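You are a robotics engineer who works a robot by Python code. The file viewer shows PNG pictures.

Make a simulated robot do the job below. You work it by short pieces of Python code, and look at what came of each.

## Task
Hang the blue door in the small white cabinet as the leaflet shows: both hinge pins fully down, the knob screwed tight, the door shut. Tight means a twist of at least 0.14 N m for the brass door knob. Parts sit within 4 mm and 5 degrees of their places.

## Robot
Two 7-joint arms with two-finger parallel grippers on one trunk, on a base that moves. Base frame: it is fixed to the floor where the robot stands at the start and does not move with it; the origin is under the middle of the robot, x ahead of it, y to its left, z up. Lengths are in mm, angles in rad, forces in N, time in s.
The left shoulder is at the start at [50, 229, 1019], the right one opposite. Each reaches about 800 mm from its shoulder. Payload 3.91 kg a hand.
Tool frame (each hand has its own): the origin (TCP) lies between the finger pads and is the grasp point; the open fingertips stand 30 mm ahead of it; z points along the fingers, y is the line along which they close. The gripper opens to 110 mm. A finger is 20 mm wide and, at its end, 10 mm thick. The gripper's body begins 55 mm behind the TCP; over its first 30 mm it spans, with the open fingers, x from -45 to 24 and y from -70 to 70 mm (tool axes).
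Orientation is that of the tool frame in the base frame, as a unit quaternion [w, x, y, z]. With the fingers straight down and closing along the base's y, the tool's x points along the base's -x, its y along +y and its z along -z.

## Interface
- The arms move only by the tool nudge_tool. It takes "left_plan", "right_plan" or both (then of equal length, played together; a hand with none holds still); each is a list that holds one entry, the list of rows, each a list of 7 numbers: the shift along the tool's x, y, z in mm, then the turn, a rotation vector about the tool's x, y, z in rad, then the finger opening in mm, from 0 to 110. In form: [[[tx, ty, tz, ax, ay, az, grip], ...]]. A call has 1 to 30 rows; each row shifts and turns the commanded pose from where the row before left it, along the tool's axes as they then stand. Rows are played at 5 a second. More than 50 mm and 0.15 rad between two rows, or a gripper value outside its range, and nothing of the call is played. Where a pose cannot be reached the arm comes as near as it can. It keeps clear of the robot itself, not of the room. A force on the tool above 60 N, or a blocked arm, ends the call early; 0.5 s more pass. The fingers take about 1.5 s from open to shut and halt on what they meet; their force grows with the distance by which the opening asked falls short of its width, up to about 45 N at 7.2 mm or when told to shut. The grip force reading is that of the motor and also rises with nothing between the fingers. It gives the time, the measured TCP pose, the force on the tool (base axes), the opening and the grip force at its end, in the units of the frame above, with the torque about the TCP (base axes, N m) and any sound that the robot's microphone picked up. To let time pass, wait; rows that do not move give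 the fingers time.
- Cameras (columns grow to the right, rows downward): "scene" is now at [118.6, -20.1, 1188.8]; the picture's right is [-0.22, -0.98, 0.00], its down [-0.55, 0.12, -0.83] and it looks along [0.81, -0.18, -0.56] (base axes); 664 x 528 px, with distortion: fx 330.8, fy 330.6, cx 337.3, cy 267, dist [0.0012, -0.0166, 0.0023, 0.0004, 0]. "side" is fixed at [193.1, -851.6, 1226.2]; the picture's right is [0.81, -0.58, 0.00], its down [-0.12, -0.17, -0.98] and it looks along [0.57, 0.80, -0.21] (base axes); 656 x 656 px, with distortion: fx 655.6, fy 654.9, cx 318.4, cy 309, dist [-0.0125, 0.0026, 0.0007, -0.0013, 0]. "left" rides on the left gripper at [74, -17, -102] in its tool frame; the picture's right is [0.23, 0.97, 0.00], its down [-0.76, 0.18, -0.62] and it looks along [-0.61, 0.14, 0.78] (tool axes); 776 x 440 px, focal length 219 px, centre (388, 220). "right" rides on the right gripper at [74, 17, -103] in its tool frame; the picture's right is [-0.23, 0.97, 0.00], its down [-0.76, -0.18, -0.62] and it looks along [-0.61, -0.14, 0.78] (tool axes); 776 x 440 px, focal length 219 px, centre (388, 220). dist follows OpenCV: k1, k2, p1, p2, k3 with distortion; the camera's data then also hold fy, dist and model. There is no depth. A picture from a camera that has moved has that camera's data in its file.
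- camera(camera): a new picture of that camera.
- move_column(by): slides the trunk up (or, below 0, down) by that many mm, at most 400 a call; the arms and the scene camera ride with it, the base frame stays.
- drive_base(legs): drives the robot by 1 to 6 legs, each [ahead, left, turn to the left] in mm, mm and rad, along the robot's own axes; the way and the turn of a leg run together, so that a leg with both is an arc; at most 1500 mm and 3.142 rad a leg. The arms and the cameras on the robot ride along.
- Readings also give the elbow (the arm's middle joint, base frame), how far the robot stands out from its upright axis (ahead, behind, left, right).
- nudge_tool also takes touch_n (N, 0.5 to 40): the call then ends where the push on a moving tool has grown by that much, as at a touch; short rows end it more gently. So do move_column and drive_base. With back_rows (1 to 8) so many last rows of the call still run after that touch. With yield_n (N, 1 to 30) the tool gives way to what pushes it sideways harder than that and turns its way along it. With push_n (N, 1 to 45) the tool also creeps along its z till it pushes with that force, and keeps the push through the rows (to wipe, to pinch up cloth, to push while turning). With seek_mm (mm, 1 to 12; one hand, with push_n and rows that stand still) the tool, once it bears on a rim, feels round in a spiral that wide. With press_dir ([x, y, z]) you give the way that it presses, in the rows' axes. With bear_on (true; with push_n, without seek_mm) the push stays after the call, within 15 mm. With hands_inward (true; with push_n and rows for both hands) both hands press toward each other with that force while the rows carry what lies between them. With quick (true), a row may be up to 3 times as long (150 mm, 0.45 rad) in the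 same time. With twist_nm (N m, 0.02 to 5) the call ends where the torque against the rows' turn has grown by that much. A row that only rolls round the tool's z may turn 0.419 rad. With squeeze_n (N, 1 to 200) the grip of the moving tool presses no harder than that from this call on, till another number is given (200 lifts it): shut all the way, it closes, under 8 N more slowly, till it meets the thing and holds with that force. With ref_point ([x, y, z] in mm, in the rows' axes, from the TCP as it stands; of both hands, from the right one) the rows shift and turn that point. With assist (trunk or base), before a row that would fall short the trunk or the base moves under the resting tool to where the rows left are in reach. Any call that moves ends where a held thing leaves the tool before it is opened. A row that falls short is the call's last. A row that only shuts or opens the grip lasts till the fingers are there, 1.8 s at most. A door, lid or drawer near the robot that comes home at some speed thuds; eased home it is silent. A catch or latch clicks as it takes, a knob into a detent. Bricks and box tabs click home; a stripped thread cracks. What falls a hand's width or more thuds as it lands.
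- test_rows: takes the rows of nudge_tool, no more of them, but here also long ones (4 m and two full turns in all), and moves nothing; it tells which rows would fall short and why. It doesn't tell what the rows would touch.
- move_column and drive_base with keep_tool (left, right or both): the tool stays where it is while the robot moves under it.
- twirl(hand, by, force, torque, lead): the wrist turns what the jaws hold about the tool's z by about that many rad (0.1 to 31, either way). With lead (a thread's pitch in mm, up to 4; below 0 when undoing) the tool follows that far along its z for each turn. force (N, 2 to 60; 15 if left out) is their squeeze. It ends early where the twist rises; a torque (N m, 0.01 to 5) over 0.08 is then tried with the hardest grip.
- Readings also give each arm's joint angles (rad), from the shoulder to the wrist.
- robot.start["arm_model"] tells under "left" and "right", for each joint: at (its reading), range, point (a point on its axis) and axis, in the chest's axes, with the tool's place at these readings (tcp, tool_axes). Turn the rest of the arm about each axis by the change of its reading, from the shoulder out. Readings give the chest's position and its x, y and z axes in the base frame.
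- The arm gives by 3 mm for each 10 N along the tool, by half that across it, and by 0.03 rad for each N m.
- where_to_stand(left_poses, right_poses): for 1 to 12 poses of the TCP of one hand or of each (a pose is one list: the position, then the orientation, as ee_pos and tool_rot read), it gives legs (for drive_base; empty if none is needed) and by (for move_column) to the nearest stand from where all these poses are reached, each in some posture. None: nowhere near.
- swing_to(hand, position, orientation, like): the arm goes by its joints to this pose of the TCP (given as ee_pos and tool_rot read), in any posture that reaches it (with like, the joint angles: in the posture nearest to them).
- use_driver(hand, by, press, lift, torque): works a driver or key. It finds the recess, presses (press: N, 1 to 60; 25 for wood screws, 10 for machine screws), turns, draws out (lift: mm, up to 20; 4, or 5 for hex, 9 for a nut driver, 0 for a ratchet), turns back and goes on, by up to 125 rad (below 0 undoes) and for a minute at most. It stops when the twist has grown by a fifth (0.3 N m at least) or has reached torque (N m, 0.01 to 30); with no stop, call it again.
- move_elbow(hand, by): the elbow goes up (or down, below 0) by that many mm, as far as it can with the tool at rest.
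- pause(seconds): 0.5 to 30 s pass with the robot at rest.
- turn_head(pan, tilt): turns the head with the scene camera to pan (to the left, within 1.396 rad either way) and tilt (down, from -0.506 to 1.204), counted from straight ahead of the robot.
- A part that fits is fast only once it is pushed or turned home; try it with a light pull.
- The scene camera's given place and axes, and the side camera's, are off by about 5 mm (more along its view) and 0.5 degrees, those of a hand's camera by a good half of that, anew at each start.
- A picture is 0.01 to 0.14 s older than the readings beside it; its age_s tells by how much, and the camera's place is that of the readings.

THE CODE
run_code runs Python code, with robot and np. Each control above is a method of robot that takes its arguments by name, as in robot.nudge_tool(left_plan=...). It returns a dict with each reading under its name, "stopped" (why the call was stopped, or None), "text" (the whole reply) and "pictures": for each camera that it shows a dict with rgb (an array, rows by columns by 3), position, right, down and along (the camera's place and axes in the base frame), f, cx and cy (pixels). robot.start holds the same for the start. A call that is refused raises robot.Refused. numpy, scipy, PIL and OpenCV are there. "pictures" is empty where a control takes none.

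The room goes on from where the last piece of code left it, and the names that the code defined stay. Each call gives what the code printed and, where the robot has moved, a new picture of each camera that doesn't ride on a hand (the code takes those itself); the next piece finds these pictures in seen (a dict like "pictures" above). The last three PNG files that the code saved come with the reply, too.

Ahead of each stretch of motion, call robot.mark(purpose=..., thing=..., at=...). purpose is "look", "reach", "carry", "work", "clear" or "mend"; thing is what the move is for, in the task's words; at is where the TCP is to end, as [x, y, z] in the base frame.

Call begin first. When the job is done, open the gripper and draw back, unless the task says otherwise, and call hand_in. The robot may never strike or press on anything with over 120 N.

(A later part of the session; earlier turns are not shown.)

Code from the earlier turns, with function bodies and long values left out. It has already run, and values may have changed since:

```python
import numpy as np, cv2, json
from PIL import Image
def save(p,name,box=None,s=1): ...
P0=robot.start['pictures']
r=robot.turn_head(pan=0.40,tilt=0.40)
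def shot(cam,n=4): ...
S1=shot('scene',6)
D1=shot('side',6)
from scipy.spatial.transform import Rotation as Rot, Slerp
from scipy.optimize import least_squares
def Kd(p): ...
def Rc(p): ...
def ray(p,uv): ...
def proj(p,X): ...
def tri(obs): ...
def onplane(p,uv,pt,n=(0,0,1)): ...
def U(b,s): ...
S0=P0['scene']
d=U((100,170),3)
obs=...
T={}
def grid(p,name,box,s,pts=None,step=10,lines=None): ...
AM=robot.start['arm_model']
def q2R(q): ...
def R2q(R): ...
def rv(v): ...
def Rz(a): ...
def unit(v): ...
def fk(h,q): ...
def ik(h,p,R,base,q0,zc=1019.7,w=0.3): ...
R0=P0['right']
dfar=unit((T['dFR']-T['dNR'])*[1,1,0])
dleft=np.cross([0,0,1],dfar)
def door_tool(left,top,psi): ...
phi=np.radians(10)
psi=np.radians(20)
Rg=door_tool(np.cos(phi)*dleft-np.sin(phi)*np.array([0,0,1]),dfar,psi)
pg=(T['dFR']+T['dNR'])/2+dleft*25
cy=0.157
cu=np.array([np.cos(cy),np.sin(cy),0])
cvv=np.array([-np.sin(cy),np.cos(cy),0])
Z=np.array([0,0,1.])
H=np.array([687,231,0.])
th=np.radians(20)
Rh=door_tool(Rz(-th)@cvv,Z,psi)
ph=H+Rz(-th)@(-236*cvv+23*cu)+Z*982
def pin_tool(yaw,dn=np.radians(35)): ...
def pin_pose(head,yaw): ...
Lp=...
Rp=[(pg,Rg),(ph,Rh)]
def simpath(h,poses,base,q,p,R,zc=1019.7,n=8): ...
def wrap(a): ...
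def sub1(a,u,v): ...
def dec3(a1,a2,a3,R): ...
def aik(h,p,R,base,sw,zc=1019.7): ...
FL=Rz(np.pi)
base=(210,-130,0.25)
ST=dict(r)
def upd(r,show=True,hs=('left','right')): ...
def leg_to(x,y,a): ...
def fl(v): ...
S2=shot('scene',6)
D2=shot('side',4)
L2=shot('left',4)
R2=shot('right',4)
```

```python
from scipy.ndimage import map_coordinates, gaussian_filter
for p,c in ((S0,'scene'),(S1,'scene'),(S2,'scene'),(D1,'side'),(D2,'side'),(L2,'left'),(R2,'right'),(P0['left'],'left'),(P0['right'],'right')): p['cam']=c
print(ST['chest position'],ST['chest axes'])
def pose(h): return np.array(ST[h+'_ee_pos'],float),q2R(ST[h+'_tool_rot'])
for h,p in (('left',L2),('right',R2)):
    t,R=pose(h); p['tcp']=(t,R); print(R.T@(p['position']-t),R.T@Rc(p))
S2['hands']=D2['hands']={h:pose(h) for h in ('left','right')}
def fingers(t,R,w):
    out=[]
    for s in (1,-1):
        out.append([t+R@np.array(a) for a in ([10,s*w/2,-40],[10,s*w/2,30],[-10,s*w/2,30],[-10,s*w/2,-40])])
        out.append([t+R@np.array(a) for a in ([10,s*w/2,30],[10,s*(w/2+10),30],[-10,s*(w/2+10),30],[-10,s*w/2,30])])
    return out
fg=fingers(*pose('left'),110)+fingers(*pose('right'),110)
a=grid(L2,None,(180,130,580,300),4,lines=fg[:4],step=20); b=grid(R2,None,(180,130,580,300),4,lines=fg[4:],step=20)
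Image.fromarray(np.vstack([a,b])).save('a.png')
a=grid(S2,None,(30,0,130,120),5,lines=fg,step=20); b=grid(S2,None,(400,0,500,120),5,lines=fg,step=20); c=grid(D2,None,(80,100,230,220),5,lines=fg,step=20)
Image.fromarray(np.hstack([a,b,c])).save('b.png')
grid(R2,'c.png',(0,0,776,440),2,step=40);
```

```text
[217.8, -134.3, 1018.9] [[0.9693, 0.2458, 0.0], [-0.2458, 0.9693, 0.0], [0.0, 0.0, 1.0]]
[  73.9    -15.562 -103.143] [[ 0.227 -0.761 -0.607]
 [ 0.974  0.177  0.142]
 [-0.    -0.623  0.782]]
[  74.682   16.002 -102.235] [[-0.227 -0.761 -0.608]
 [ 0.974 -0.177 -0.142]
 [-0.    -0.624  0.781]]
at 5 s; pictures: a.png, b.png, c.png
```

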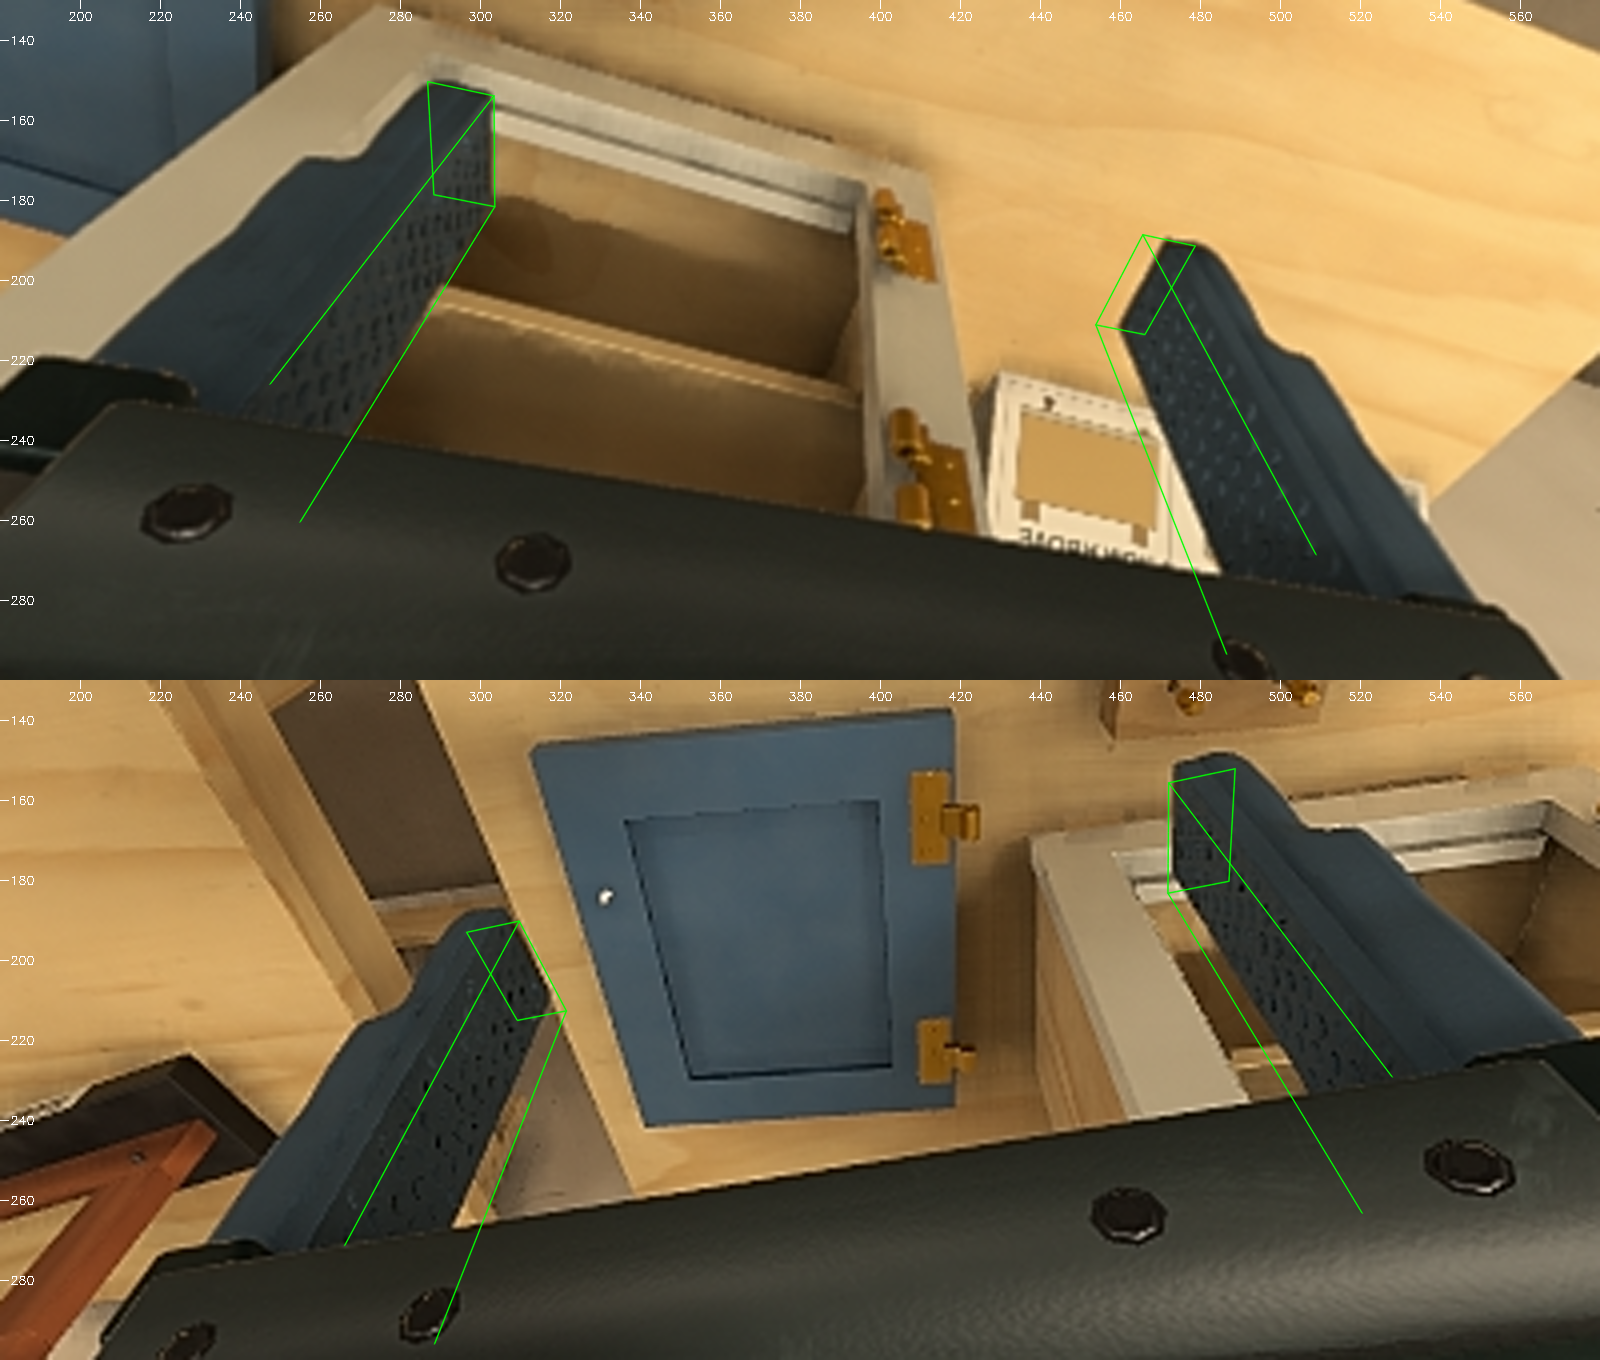

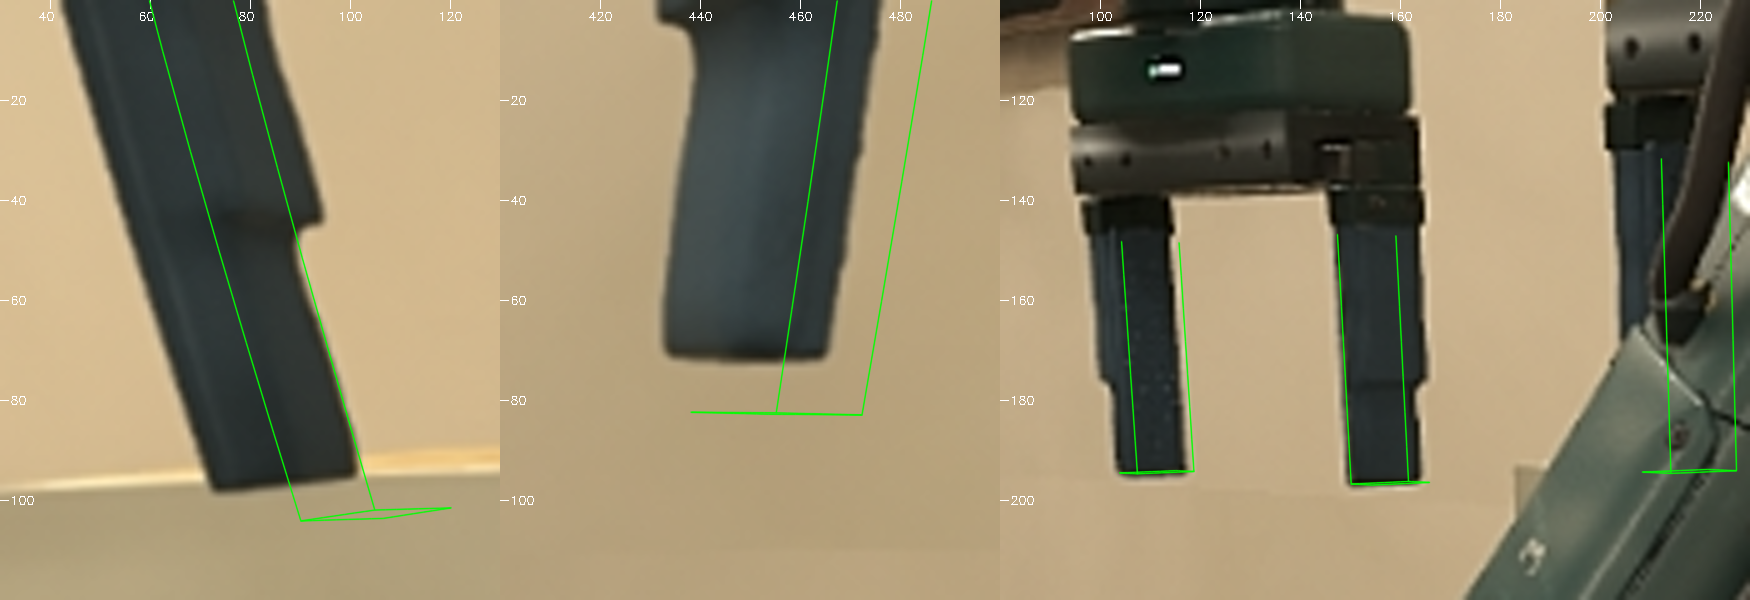

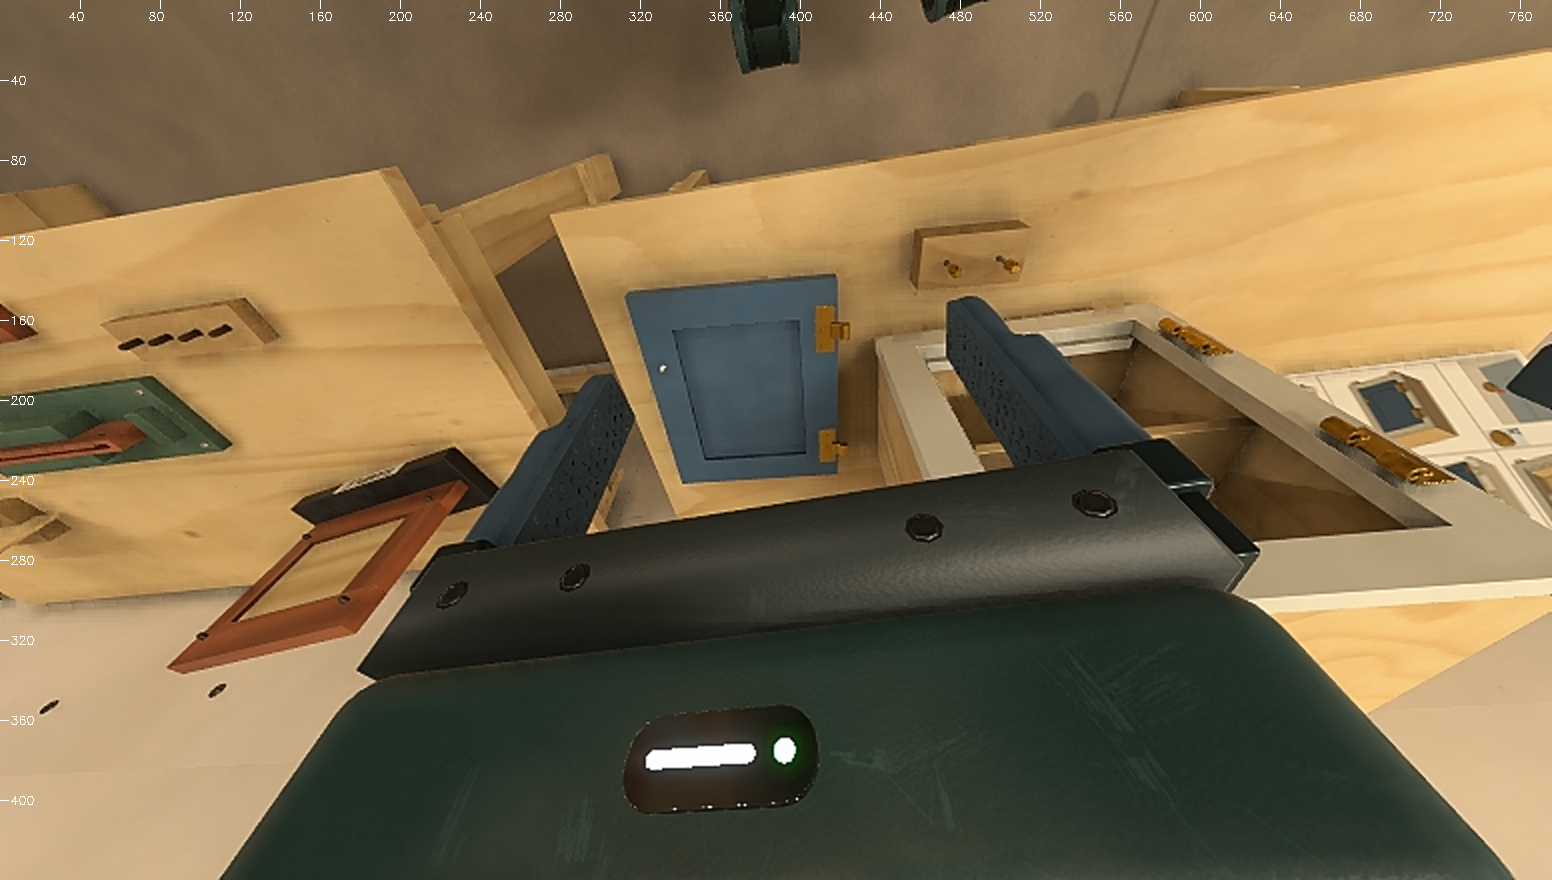

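```python
PAR={};PRI={}
def par(n,v,s): PAR[n]=np.array(v,float).copy(); PRI[n]=(np.array(v,float).copy(),np.array(s,float)*np.ones(len(v)))
par('scene',[0]*6,[5,5,8,.009,.009,.009]);par('side',[0]*6,[5,5,8,.009,.009,.009]);par('left',[0]*6,[3,3,4,.005,.005,.005]);par('right',[0]*6,[3,3,4,.005,.005,.005])
par('cab',[701,231,820,.157],[50,50,50,1]); par('cabd',[260,320,45,40,200],50)
par('door0',[662,-139,810,.108],[50,50,50,1]); par('doord',[254,314,18,45],50)
par('table',[613,-477,760,.168,1300,550],[50,50,50,1,50,50]); par('fing',[1,10,30,10],[1.5,1,0.7,1.5])
V={}
def addview(n,p):
    V[n]=p; s=(0.01,1e-5) if p['cam']=='side' else (0.6,0.0008)
    par('v_'+n,[0]*6,[s[0]]*3+[s[1]]*3)
for n,p in dict(S0=S0,S1=S1,S2=S2,D1=D1,D2=D2,L2=L2,R2=R2).items(): addview(n,p)
def cal(p,P=None,n=None):
    P=P or PAR; c=P[p['cam']]+(P['v_'+n] if n else 0); R=Rc(p); q=dict(p); q['position']=p['position']+R@c[:3]; R=R@cv2.Rodrigues(c[3:])[0]
    q['right'],q['down'],q['along']=R.T; return q
def cv_(n,P=None): return cal(V[n],P,n)
def cabpt(a,P=None): P=P or PAR; return P['cab'][:3]+np.array(a,float)@cv2.Rodrigues(np.array([0,0,P['cab'][3]]))[0].T
def doorlocal(P):
    w,h,t,s=P['doord']
    return dict(NL=(0,0,0),NR=(0,-w,0),FR=(0,-w,h),FL=(0,0,h),NLb=(t,0,0),NRb=(t,-w,0),FRb=(t,-w,h),FLb=(t,0,h),pNL=(0,-s,s),pNR=(0,s-w,s),pFR=(0,s-w,h-s),pFL=(0,-s,h-s))
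LIE=np.array([[0,0,1.],[0,1,0],[-1,0,0]])
EXTRA=[]
def model(P):
    M={}; W,Hh,s,rl,dp=P['cabd']
    c=dict(TL=(0,s,Hh+rl),TR=(0,-W-s,Hh+rl),BR=(0,-W-s,-rl),BL=(0,s,-rl),oTL=(0,0,Hh),oTR=(0,-W,Hh),oBR=(0,-W,0),oBL=(0,0,0),kTR=(dp,-W-s,Hh+rl),kBR=(dp,-W-s,-rl))
    M.update(zip(c,cabpt(list(c.values()),P)))
    R=Rz(P['door0'][3])@LIE
    for k,a in doorlocal(P).items(): M['d'+k]=P['door0'][:3]+R@a
    t=P['table']; R=Rz(t[3])
    for k,a in dict(tNR=(0,0,0),tNL=(0,t[4],0),tFR=(t[5],0,0),tFL=(t[5],t[4],0)).items(): M[k]=t[:3]+R@a
    g,hw,tz,tk=P['fing']
    for h in ('left','right'):
        t,R=S2['hands'][h]
        for sy in (1,-1):
            for sx in (1,-1):
                M['f%s%+d%+d'%(h[0],sx,sy)]=t+R@[sx*hw,sy*(55+g),tz]; M['F%s%+d%+d'%(h[0],sx,sy)]=t+R@[sx*hw,sy*(55+g+tk),tz]
    for k in P:
        if k.startswith('p_'): M[k[2:]]=P[k]
    for f in EXTRA: f(P,M)
    return M
OB=[];ED={}
def ob(v,f,sg=0.5,**k):
    for n,uv in k.items(): OB.append((v,n,np.array(f(*uv)),sg))
for k,o in obs.items():
    if k in('pin1top','pin2top'): continue
    if k not in model(PAR): par('p_'+k,T[k],200)
    for p,uv in o: OB.append(([n for n in V if V[n] is p][0],k,np.array(uv),0.5))
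ob('D1',d,kTR=(916,73),dFL=(1008,731)); ob('D1',U((400,440),5),tFR=(1249,158),dNRb=(197,597),dFRb=(877,165),dpFR=(642,105))
ob('S1',U((0,0),2),tNL=(102,724)); ob('S0',U((280,160),5),tNR=(1061,596),tFR=(473,160))
ob('S2',U((0,60),3),TL=(40,118),TR=(1019,91),BR=(1022,900),BL=(385,924),oTL=(202,227),oTR=(900,211),oBR=(936,848),oBL=(446,867),dNL=(1136,1006),dNR=(1688,1005),dFR=(1439,649),dFL=(1095,650),dNLb=(1138,1029),dNRb=(1677,1028),dpFL=(1168,685),dpFR=(1398,684),dpNR=(1542,926),dpNL=(1222,926),stud=(1549,841),pin1b=(735,1023),pin2b=(864,1023),tFR=(1421,606))
ob('L2',U((0,0),2),0.7,dNR=(160,31),dFR=(273,346),dpNR=(247,119),dpNL=(436,189),dpFR=(306,325),TR=(203,527),BR=(548,263),BL=(824,345),oBL=(793,351),tNL=(1274,334))
ob('R2',U((180,130-170),4),dNR=(531,755),dFR=(645,1127),dFL=(955,1106),dpNR=(624,820),dpNL=(880,800),dpFR=(690,1081),dpFL=(892,1068),BR=(1031,838),oBR=(1113,852))
ob('R2',U((0,0),2),0.7,oTL=(1452,525),oBL=(1133,320),tNR=(551,215))
ob('L2',U((180,130),4),1.2,**{'fl+1-1':(494,95),'fl-1-1':(493,207),'fl+1+1':(1167,238),'fl-1+1':(1119,327)})
ob('R2',U((180,130-170),4),1.2,**{'fr+1-1':(504,908),'fr-1-1':(551,995),'fr+1+1':(1174,763),'fr-1+1':(1175,873)})
ob('S2',U((30,0),5),2,**{'fl-1-1':(212,492),'Fl+1-1':(358,478)}); ob('S2',U((300,0),5),2,**{'Fr-1+1':(664,360),'fr+1+1':(828,360)})
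def camarr(n,P):
    p=V[n]
    if '_R' not in p: p['_R']=Rc(p)
    c=P[p['cam']]+P['v_'+n]; return p['position']+p['_R']@c[:3], p['_R']@cv2.Rodrigues(c[3:])[0]
def nrm(p,uv):
    K,dd=Kd(p); return cv2.undistortPoints(np.array(uv,float).reshape(-1,1,2),K,dd)[:,0]
def solve(keys=None,show=True):
    keys=keys or list(PAR); ix=np.cumsum([0]+[len(PAR[k]) for k in keys])
    On=[(v,n,nrm(V[v],uv)[0],V[v]['f']/s) for v,n,uv,s in OB]
    En=[(v,a,b,np.c_[nrm(V[v],uv),np.ones(len(uv))],V[v]['f']/(0.25*np.sqrt(len(uv)/2))) for (v,a,b),uv in ED.items()]
    def un(x):
        P=dict(PAR); P.update({k:x[ix[i]:ix[i+1]] for i,k in enumerate(keys)}); return P
    def f(x):
        P=un(x); M=model(P); C={n:camarr(n,P) for n in V}; r=[]
        for v,n,xy,w in On:
            Y=(M[n]-C[v][0])@C[v][1]; r.append((Y[:2]/Y[2]-xy)*w)
        for v,a,b,xy,w in En:
            l=np.cross((M[a]-C[v][0])@C[v][1],(M[b]-C[v][0])@C[v][1]); r.append(xy@l/np.hypot(l[0],l[1])*w)
        r+=[(P[k]-PRI[k][0])/PRI[k][1] for k in keys]; return np.concatenate(r)
    s=least_squares(f,np.concatenate([PAR[k] for k in keys]),loss='soft_l1',f_scale=2,x_scale='jac',max_nfev=25); PAR.update(un(s.x))
    sd=np.sqrt(np.diag(np.linalg.inv(s.jac.T@s.jac)))
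    if show:
        print('cost',round(s.cost,1),len(s.fun))
        for i,k in enumerate(keys):
            if not k.startswith('v_'): print(k,PAR[k].round(4),'+-',sd[ix[i]:ix[i+1]].round(3))
        for i,o in enumerate(OB):
            e=s.fun[2*i:2*i+2]
            if abs(e).max()>2.5: print('  out',o[0],o[1],(e*o[3]).round(1))
solve()
```

```text
cost 64.0 330
scene [ 3.692  0.901  6.767 -0.001  0.001  0.01 ] +- [0.925 1.04  0.988 0.001 0.002 0.001]
side [-2.821 -1.842 -0.003 -0.002  0.001  0.006] +- [2.35  1.906 2.234 0.002 0.002 0.001]
left [-1.776 -0.799  3.195 -0.002 -0.002  0.001] +- [0.769 0.861 1.083 0.002 0.002 0.002]
right [ 1.017  2.173  2.062 -0.002 -0.    -0.003] +- [0.815 0.905 1.139 0.002 0.002 0.002]
cab [696.386 222.387 822.368   0.159] +- [1.207 0.965 1.37  0.003]
cabd [257.68  317.76   44.751  39.259 201.756] +- [0.72  0.851 0.31  0.284 1.626]
door0 [ 657.921 -139.435  809.864    0.106] +- [1.089 0.805 1.401 0.002]
doord [252.962 311.564  17.463  46.936] +- [0.766 1.004 0.528 0.309]
table [ 607.519 -476.06   761.654    0.159 1293.461  547.815] +- [1.673 1.513 1.682 0.002 3.706 2.253]
fing [ 0.962  9.517 29.933 11.152] +- [0.359 0.306 0.667 1.12 ]
p_stud [ 777.547 -357.607  821.638] +- [1.542 1.254 1.489]
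p_pin1b [634.324  45.437 800.579] +- [1.327 0.903 1.58 ]
p_pin2b [640.437 -14.055 800.783] +- [1.328 0.844 1.577]
p_blkNRb [613.933 -47.376 764.191] +- [1.296 0.973 1.637]
p_blkNLb [601.791  71.002 763.459] +- [1.372 0.982 1.685]
  out S2 fl-1-1 [20.1 -1. ]
  out S2 Fl+1-1 [-6.7  2.2]
at 5 s; pictures: none, as the robot has not moved
```

```python
OB[:]=[o for o in OB if not(o[0]=='S2' and o[1] in('fl-1-1','Fl+1-1'))]
ob('S2',U((30,0),5),2,**{'fl+1-1':(212,492),'Fl-1-1':(358,478)})
def find_edge(p,A,B,rng=2.0,lo=.08,hi=.92,n=16,thr=4):
    im=p['rgb'].astype(float); ts=np.linspace(lo,hi,n); X=A+(B-A)*ts[:,None]
    ok=(X-p['position'])@p['along']>20
    uv=proj(p,X); tg=proj(p,X+unit(B-A)*0.5)-uv; tg/=np.linalg.norm(tg,axis=1)[:,None]; out=[];off=[];tt=[]
    ss=np.arange(-rng-2,rng+2.01,.1)
    for c,t,k,t0 in zip(uv,tg,ok,ts):
        if not k or not(6<c[0]<im.shape[1]-6 and 6<c[1]<im.shape[0]-6): continue
        nn=np.array([-t[1],t[0]]); G=c+ss[:,None,None]*nn+np.linspace(-2,2,5)[None,:,None]*t-0.5
        pr=np.stack([map_coordinates(im[...,ch],[G[...,1],G[...,0]],order=1).mean(1) for ch in range(3)],1)
        g=np.linalg.norm(gaussian_filter(pr,(6,0),order=(1,0),mode='nearest'),axis=1)*10; m=abs(ss)<=rng; i=np.argmax(g*m)
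        if g[i]>thr and abs(ss[i])<rng-.15: out.append(c+ss[i]*nn); off.append(ss[i]); tt.append(t0)
    if len(out)<4: return None
    off=np.array(off);tt=np.array(tt); from scipy.stats import theilslopes
    sl=theilslopes(off,tt)[0]; e=off-sl*tt; e-=np.median(e); k=abs(e)<0.45
    return np.array(out)[k] if k.sum()>=4 else None
def edges(v,lst,rng=2.0):
    M=model(PAR); p=cv_(v)
    for e in lst.split():
        a=e.split(':'); lo,hi=(float(a[2]),float(a[3])) if len(a)>2 else (.08,.92)
        uv=find_edge(p,M[a[0]],M[a[1]],rng,lo,hi)
        if uv is not None: ED[(v,a[0],a[1])]=uv
        else: print('no edge',v,e)
solve(show=False)
de='dFL:dFR dNR:dFR dNLb:dNRb dpFL:dpFR '
edges('S2',de+'dNL:dFL:.4:.7 TL:BL:.05:.4 TR:BR BL:BR:.2:.8 oTL:oTR oTR:oBR oTL:oBL:.02:.15 tNR:tNL:.03:.5')
edges('S1','dFL:dFR:.2:.9 dpFL:dpFR TL:BL TR:BR BL:BR:.2:.55 oTL:oTR oTR:oBR tNL:tFL:.05:.5')
edges('S0',de+'TL:BL:.3:.8 TR:BR BL:BR:.2:.55 oTL:oTR oTR:oBR tNR:tFR:.05:.4')
edges('D1','dFL:dFR dNLb:dNRb dNRb:dFRb dNL:dNR dNL:dFL:.4:.6 dpFL:dpFR dpNL:dpFL oTL:oTR oTR:oBR oTL:oBL kTR:kBR BL:BR:.25:.8 TR:BR tNL:tFL:.05:.5')
edges('R2','dFL:dFR dNR:dFR dNLb:dNRb dpFL:dpFR dNL:dFL:.4:.65 tNR:tFR:.05:.4 oTL:oTR:.05:.4 oTL:oBL')
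edges('L2','dNR:dFR dNLb:dNRb dFR:dFL:.05:.5 TR:BR tNL:tFL:.05:.5 tNR:tFR:.2:.8')
solve()
def mont(items,name,h=None):
    ims=[i for i in items]; H_=max(i.shape[0] for i in ims); Image.fromarray(np.hstack([np.pad(i,((0,H_-i.shape[0]),(0,4),(0,0))) for i in ims])).save(name)
def zoom(p,X,hw,hh,s,**k):
    c=proj(p,X)[0].round().astype(int); b=(max(0,c[0]-hw),max(0,c[1]-hh),c[0]+hw,c[1]+hh); return grid(p,None,b,s,**k)
def circ(c,ax,r,n=16):
    ax=unit(ax); a=unit(np.cross(ax,[0.3,0.5,0.8])); b=np.cross(ax,a); t=np.linspace(0,2*np.pi,n+1); return np.array(c)+r*(np.outer(np.cos(t),a)+np.outer(np.sin(t),b))
mont([zoom(cv_(n),cabpt([-10,10,258]),30,40,8) for n in('S2','S1','D1')],'a.png')
mont([zoom(cv_(n),cabpt([-10,10,58]),30,40,8) for n in('S2','S1','D1')],'b.png')
dp0=lambda a: PAR['door0'][:3]+np.array(a,float)@(Rz(PAR['door0'][3])@LIE).T
mont([zoom(cv_(n),dp0([-8,-8,65]),25,25,10) for n in('S2','R2','D1')],'c.png')
```

```text
no edge S1 oTR:oBR
cost 118.3 1182
scene [ 5.375  0.371  7.928 -0.001  0.     0.01 ] +- [0.777 0.922 0.833 0.001 0.002 0.001]
side [-1.086 -1.903 -0.737 -0.002  0.002  0.006] +- [1.858 1.318 1.926 0.001 0.002 0.001]
left [-1.466 -0.816  3.183 -0.002 -0.003 -0.001] +- [0.73  0.823 1.006 0.001 0.002 0.002]
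right [ 1.351  1.691  2.745 -0.004 -0.002 -0.003] +- [0.784 0.849 1.008 0.002 0.002 0.002]
cab [697.924 222.312 821.094   0.159] +- [0.851 0.743 1.233 0.002]
cabd [258.269 318.915  44.936  39.477 202.493] +- [0.576 0.706 0.183 0.221 0.782]
door0 [ 658.886 -140.186  809.579    0.106] +- [0.739 0.607 1.257 0.002]
doord [253.57  312.924  18.345  47.113] +- [0.612 0.762 0.241 0.236]
table [ 607.966 -477.55   761.35     0.159 1295.176  549.436] +- [1.089 1.189 1.445 0.002 3.136 1.778]
fing [ 0.776  9.686 29.859  8.789] +- [0.308 0.304 0.669 0.859]
p_stud [ 779.258 -358.771  821.236] +- [1.263 1.073 1.368]
p_pin1b [635.806  44.448 800.359] +- [1.078 0.758 1.466]
p_pin2b [641.966 -15.046 800.549] +- [1.088 0.692 1.469]
p_blkNRb [615.485 -48.381 763.923] +- [1.053 0.81  1.512]
p_blkNLb [603.283  69.961 763.237] +- [1.133 0.835 1.566]
  out S0 TL [-1.7 -0.5]
  out S0 oBR [0.8 1.3]
at 5 s; pictures: a.png, b.png, c.png
```

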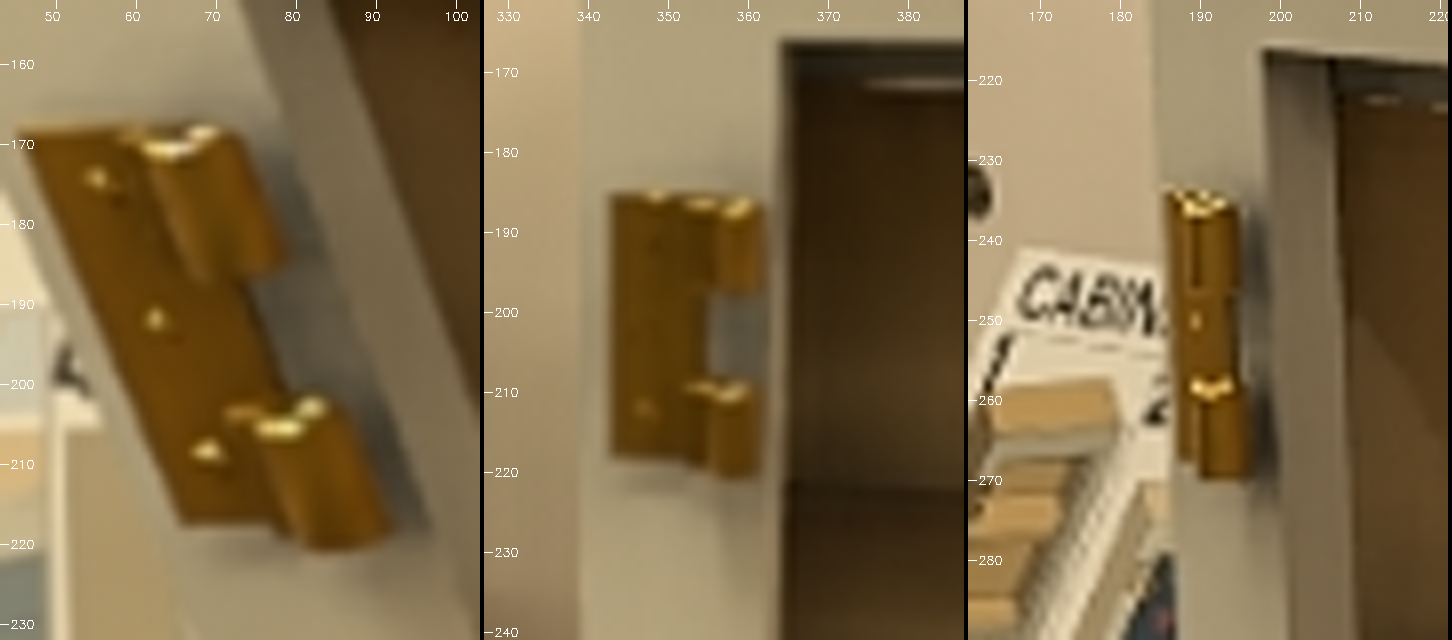

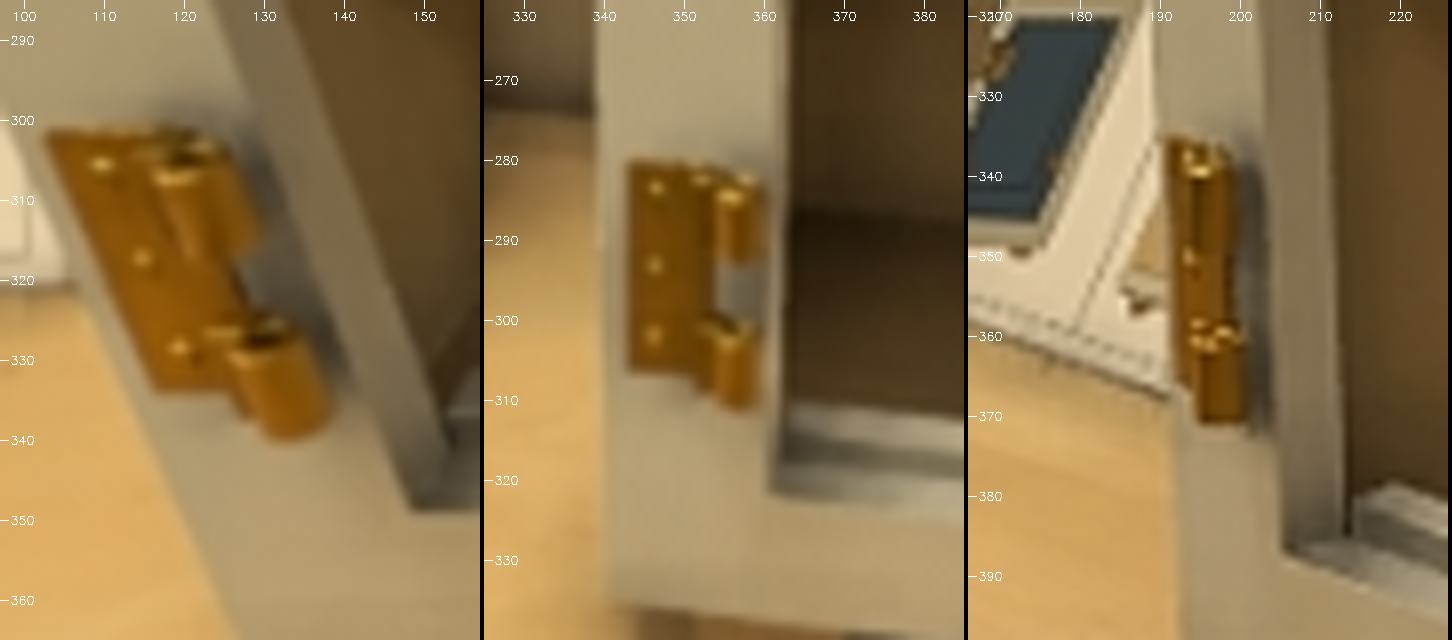

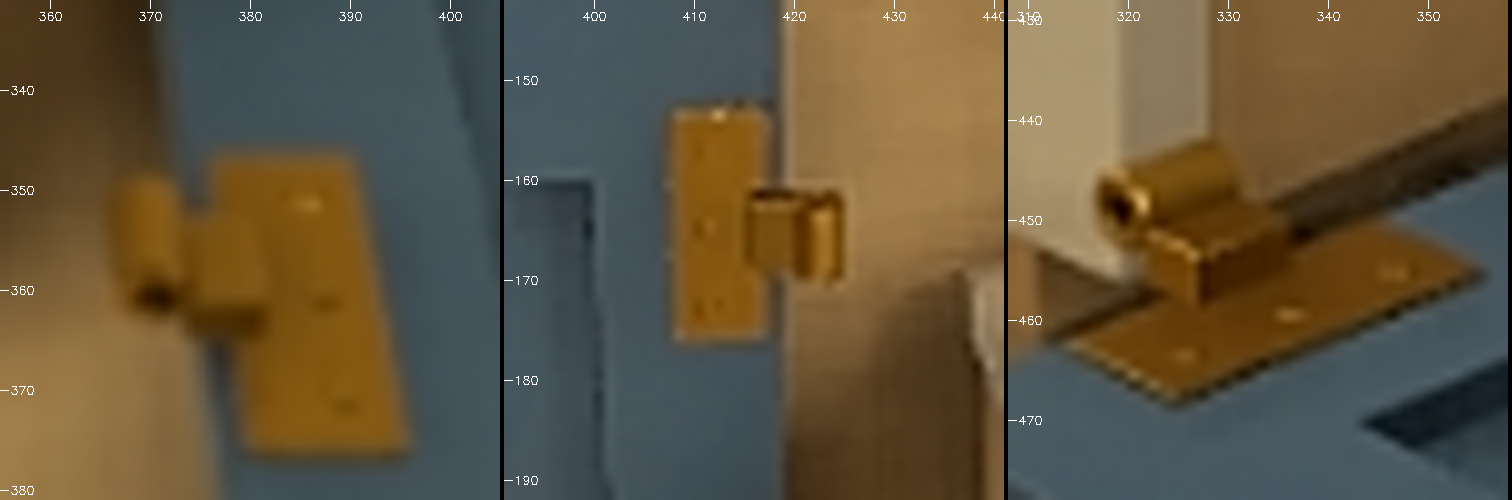

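```python
def tocab(X): return (np.array(X)-PAR['cab'][:3])@Rz(PAR['cab'][3])
def tr(**k): return tri([(cv_(n),uv) for n,uv in k.items()])
A1,A2,A3=U((43,152),8),U((327,161),8),U((161,210),8); B1,B2,B3=U((97,285),8),U((325,260),8),U((166,318),8)
for nm,a,b,c in (('Ut',A1(192,138),A2(254,203),A3(244,202)),('Ult',A1(296,418),A2(251,388),A3(249,388)),('Ub',A1(343,533),A2(249,472),A3(252,474)),('Lt',B1(190,160),B2(254,186),B3(239,160)),('Llt',B1(262,340),B2(252,330),B3(246,338)),('Lb',B1(295,415),B2(250,398),B3(250,416))):
    X,e=tr(S2=a,S1=b,D1=c); print(nm,X.round(1),tocab(X).round(1),e)
tod=lambda X:(X-PAR['door0'][:3])@(Rz(PAR['door0'][3])@LIE)
C1,C2,C3=U((355,331),10),U((391,142),10),U((308,428),10)
X,e=tr(S2=C1(155,297),R2=C2(314,194),D1=C3(113,207)); print('door knuckle bottom',tod(X),e)
X,e=tr(S2=C1(412,453),R2=C2(168,109),D1=C3(170,403)); print('plate NR',tod(X),e)
X,e=tr(S2=C1(354,153),R2=C2(172,342),D1=C3(479,272)); print('plate FR',tod(X),e)
print('up knuckle',tod(onplane(cv_('D1'),(380+395/16,380+572/16),dp0([-13.5,0,0])[2])),'plate',tod(onplane(cv_('D1'),(380+525/16,380+825/16),811.5)),tod(onplane(cv_('D1'),(380+918/16,380+668/16),811.5)))
print('stud',tod(PAR['p_stud']))
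X,e=tr(S2=U((0,60),3)(1568,546),S0=U((280,160),5)(631,55),L2=(78,202)); print('nb table far',X,e)
X,e=tr(S0=U((280,160),5)(1462,508),R2=(190,85)); print('nb table near',X,e)
X,e=tr(S2=U((0,60),3)(1256,295),S1=(582.1,199.5),D1=(413,267.5)); print('wall hole',X,tocab(X),e)
X,e=tr(S2=U((0,60),3)(1659,292),S0=(417,102.5)); print('wall hole',X,tocab(X),e)
X,e=tr(S2=U((0,60),3)(1256,295),S1=(582.1,199.5),D1=(557,285.7)); print('wall hole',X,tocab(X),e)
ln=[]
for k in('p_pin1b','p_pin2b'):
    for dz,r_ in((0,3),(25,7),(39,7),(45,1)): ln.append(circ(PAR[k]+Z*dz,Z,r_))
mont([zoom(cv_(n),PAR['p_pin2b']+Z*25,15,22,14,lines=ln) for n in('S2','S1','D1')],'a.png')
print(tocab(PAR['p_pin1b']),tocab(PAR['p_pin2b']))
```

```text
Ut [ 686.9  227.6 1106. ] [-10.1   7.  284.9] [[-0.2, -0.3], [0.0, 0.0], [0.0, 0.2]]
Ult [ 685.7  227.3 1064.7] [-11.2   6.8 243.6] [[-0.1, -0.3], [0.0, 0.1], [-0.0, 0.1]]
Ub [ 685.8  227.5 1045.6] [-11.2   7.  224.5] [[-0.0, 0.4], [0.0, -0.1], [0.1, -0.1]]
Lt [685.9 227.8 916.8] [-11.    7.3  95.7] [[-0.4, -0.4], [0.2, -0.0], [-0.0, 0.4]]
Llt [686.1 228.2 875.2] [-10.7   7.6  54.1] [[-0.2, -0.1], [0.0, 0.3], [0.1, -0.2]]
Lb [686.5 228.5 855.9] [-10.3   7.9  34.8] [[-0.3, 0.3], [0.0, -0.0], [0.2, -0.1]]
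door knuckle bottom [-12.797   7.749  50.978] [[0.5, 0.2], [0.2, 0.4], [-0.5, 0.2]]
plate NR [ -1.833 -27.337  30.747] [[-0.3, 0.4], [-0.3, 0.3], [-0.3, -0.2]]
plate FR [ -2.255 -27.495  92.337] [[0.1, 0.3], [0.0, 0.1], [0.0, -0.2]]
up knuckle [-13.5     7.209 239.909] plate [ -1.921 -26.933 220.624] [ -1.921 -27.818 281.782]
stud [ -11.657 -230.096   96.566]
nb table far [1164.598 -506.194  820.286] [[0.6, -0.2], [-0.1, -0.2], [0.9, -0.1]]
nb table near [ 558.142 -607.244  818.725] [[-0.3, 0.0], [-0.3, -0.2]]
wall hole [ 856.688 -163.979 1081.759] [  95.654 -406.543  260.665] [[-12.8, 3.5], [11.4, -1.3], [2.0, -0.9]]
wall hole [1162.875 -516.444 1032.85 ] [ 342.225 -803.008  211.756] [[0.2, -0.0], [-0.2, 0.0]]
wall hole [1131.711 -215.443 1030.725] [ 359.071 -500.867  209.63 ] [[0.1, 0.1], [-0.1, -0.0], [0.0, -0.2]]
[ -89.474 -165.797  -20.735] [ -92.803 -225.516  -20.545]
at 5 s; pictures: a.png
```

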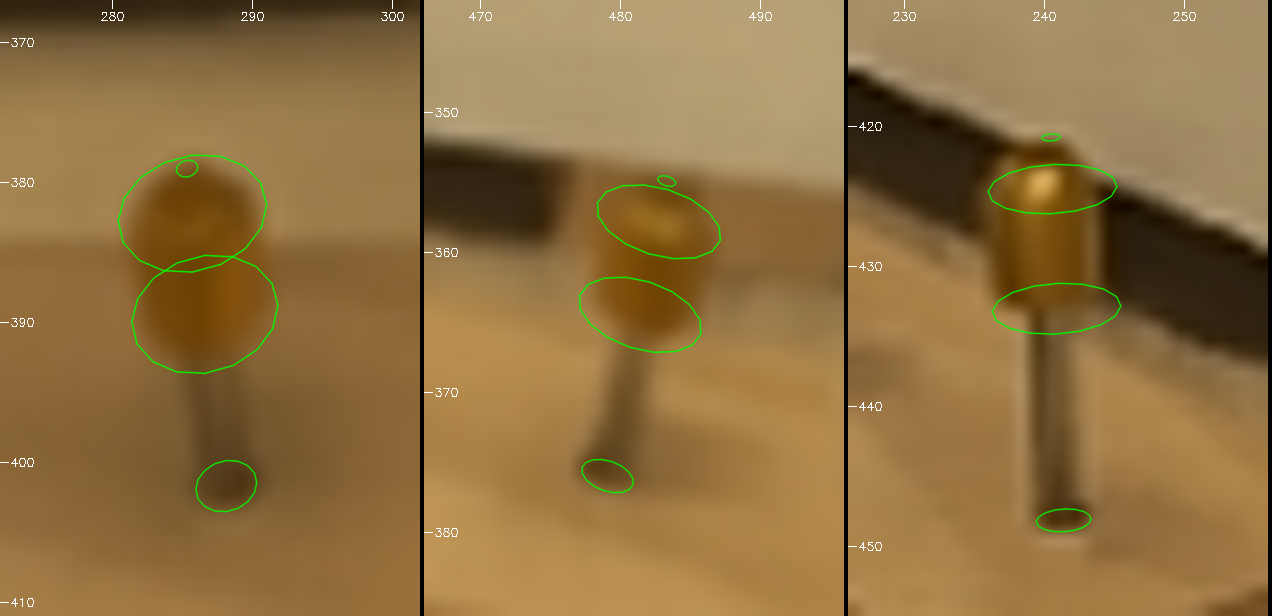

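```python
from scipy.ndimage import gaussian_filter1d
def dense(start,wps,v,w,blend):
    P=[start]+list(wps); L=[max(np.linalg.norm(b[0]-a[0])/v,Rot.from_matrix(a[1].T@b[1]).magnitude()/w,1e-3) for a,b in zip(P[:-1],P[1:])]
    s=np.r_[0,np.cumsum(L)]; t=np.linspace(0,s[-1],400)
    X=np.array([np.interp(t,s,[p[0][i] for p in P]) for i in range(3)]).T
    Q=Slerp(s,Rot.from_matrix([p[1] for p in P]))(np.clip(t,0,s[-1])).as_quat()
    for i in range(1,len(Q)):
        if Q[i]@Q[i-1]<0: Q[i]*=-1
    A=np.c_[X,Q]
    if len(P)>2 and blend>0:
        E=np.vstack([2*A[0]-A[:0:-1],A,2*A[-1]-A[-2::-1]]); A=gaussian_filter1d(E,min(90,blend/s[-1]*400),axis=0)[399:799]
    return A,s[-1]
def rows_from(poses,start,grips):
    rows=[];p,R=start
    for (p1,R1),g in zip(poses,grips):
        rows.append([float(x) for x in np.r_[R.T@(p1-p),Rot.from_matrix(R.T@R1).as_rotvec(),g]]); p,R=p1,R1
    return rows
GR={'left':110.,'right':110.}
def plan(v=36,w=0.12,blend=0.8,n=None,grip={},**hands):
    D={h:dense(pose(h),wp,v,w,blend) for h,wp in hands.items()}
    N=n or int(np.ceil(max(d_[1] for d_ in D.values())+2)); k=np.arange(N); sp=np.minimum(1,np.minimum(k+1,N-k)/3.); u=np.cumsum(sp)/sp.sum(); out={}
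    for h,(A,_) in D.items():
        B=np.array([np.interp(u*399,np.arange(400),A[:,i]) for i in range(7)]).T
        out[h]=rows_from([(b[:3],Rot.from_quat(b[3:]).as_matrix()) for b in B],pose(h),[grip.get(h,GR[h])]*N)
    return out
def play(pl,show=True,**kw):
    N=len(next(iter(pl.values())))
    for i in range(0,N,30):
        r=robot.nudge_tool(**{h+'_plan':[x[i:i+30]] for h,x in pl.items()},**kw); upd(r,show and (i+30>=N or bool(r['stopped'])),hs=list(pl))
        for h,x in pl.items(): GR[h]=x[min(N,i+30)-1][6]
        if r['stopped']: break
    return r
def test(**hands):
    pl={h+'_plan':[rows_from(wp,pose(h),[GR[h]]*len(wp))] for h,wp in hands.items()}
    print(robot.test_rows(**pl)['text'])
for uv in ((455,556),(466.5,549),(533.5,506),(542.5,500.5)): print('block',tod(onplane(cv_('D1'),uv,761.4)))
cy=PAR['cab'][3]; cu=Rz(cy)[:,0]; cvv=Rz(cy)[:,1]; H=cabpt([-11.3,7.2,0])*[1,1,0]
dw,dh,dt,ds=PAR['doord']
phi=np.radians(13); psi=np.radians(15)
dfar=Rz(PAR['door0'][3])[:,0]; dleft=Rz(PAR['door0'][3])[:,1]
lt=np.cos(phi)*dleft-np.sin(phi)*Z
Rg=door_tool(lt,dfar,psi)@FL
edge=dp0([dt,-dw,162]); pg=edge+Z*(-3.5+55/np.cos(phi))+lt*(20+55*np.tan(phi))
print('edge',edge,'pg',pg,'lower tip corners',[ (pg+Rg@[sx,65,30]).round(1) for sx in(-10,10)],tod(pg+Rg@[0,55,30]),'body',[tod(pg+Rg@[sx,70,-55]).round() for sx in(-45,24)],'wrist',pg-190*Rg[:,2])
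Rh=door_tool(Rz(-th)@cvv,Z,psi)@FL; ph=H+Rz(-th)@(-241*cvv+21*cu)+Z*986
Rup=door_tool(cvv,Z,psi)@FL
test(right=[(pg-70*lt+Z*90,Rg),(pg-70*lt,Rg),(pg,Rg),(pg+Z*100,Rg),(cabpt([-90,-600,210]),Rup),(ph+Z*40,Rh),(ph,Rh)])
DN=np.radians(12)
def pin_pose(hb,yaw,ah=5.5,up=11.):
    R=pin_tool(yaw,DN); return np.array(hb)+Z*up+Rz(yaw)[:,0]*ah-30*R[:,2],R
hb2=PAR['p_pin2b']+Z*26.5; hb1=PAR['p_pin1b']+Z*26.5; yi=cy-np.radians(8)
test(left=[pin_pose(hb2,-0.15,-35,25),pin_pose(hb2,-0.15),pin_pose(hb2+Z*60,-0.15),pin_pose(H+Z*1175,yi,-30),pin_pose(H+Z*1175,yi),pin_pose(H+Z*1106,yi),pin_pose(hb1,-0.3,-35),pin_pose(hb1,-0.3),pin_pose(H+Z*985,yi),pin_pose(H+Z*917,yi)])
```

```text
block [  48.179 -234.278   57.163]
block [  48.179 -234.798   79.816]
block [  48.179 -235.127  235.357]
block [  48.179 -235.6    258.541]
edge [ 846.809 -375.189  791.234] pg [ 843.438 -343.509  836.825] lower tip corners [array([ 839.8, -327.7,  766.4]), array([ 859.6, -330.6,  767.6])] [  32.862 -205.848  169.765] body [array([  32., -278.,  104.]), array([  28., -295.,  171.])] wrist [ 813.461 -526.53   878.11 ]
right hand would fall short: row 1, 2, 3, 4, 5, 6, 7 (row 1: joint 7 at its end (1 is at the shoulder); short by 283.0 mm and 1.815 rad; another posture of the arm reaches the last pose; with assist the robot looks for a place from which the rows are in reach)
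left hand would fall short: row 1, 2, 3, 4, 7, 8 (row 1: joint 4 at its end (1 is at the shoulder); short by 127.0 mm and 0.471 rad; another posture of the arm reaches the last pose; with assist the robot looks for a place from which the rows are in reach)
at 5 s; pictures: scene, side
```

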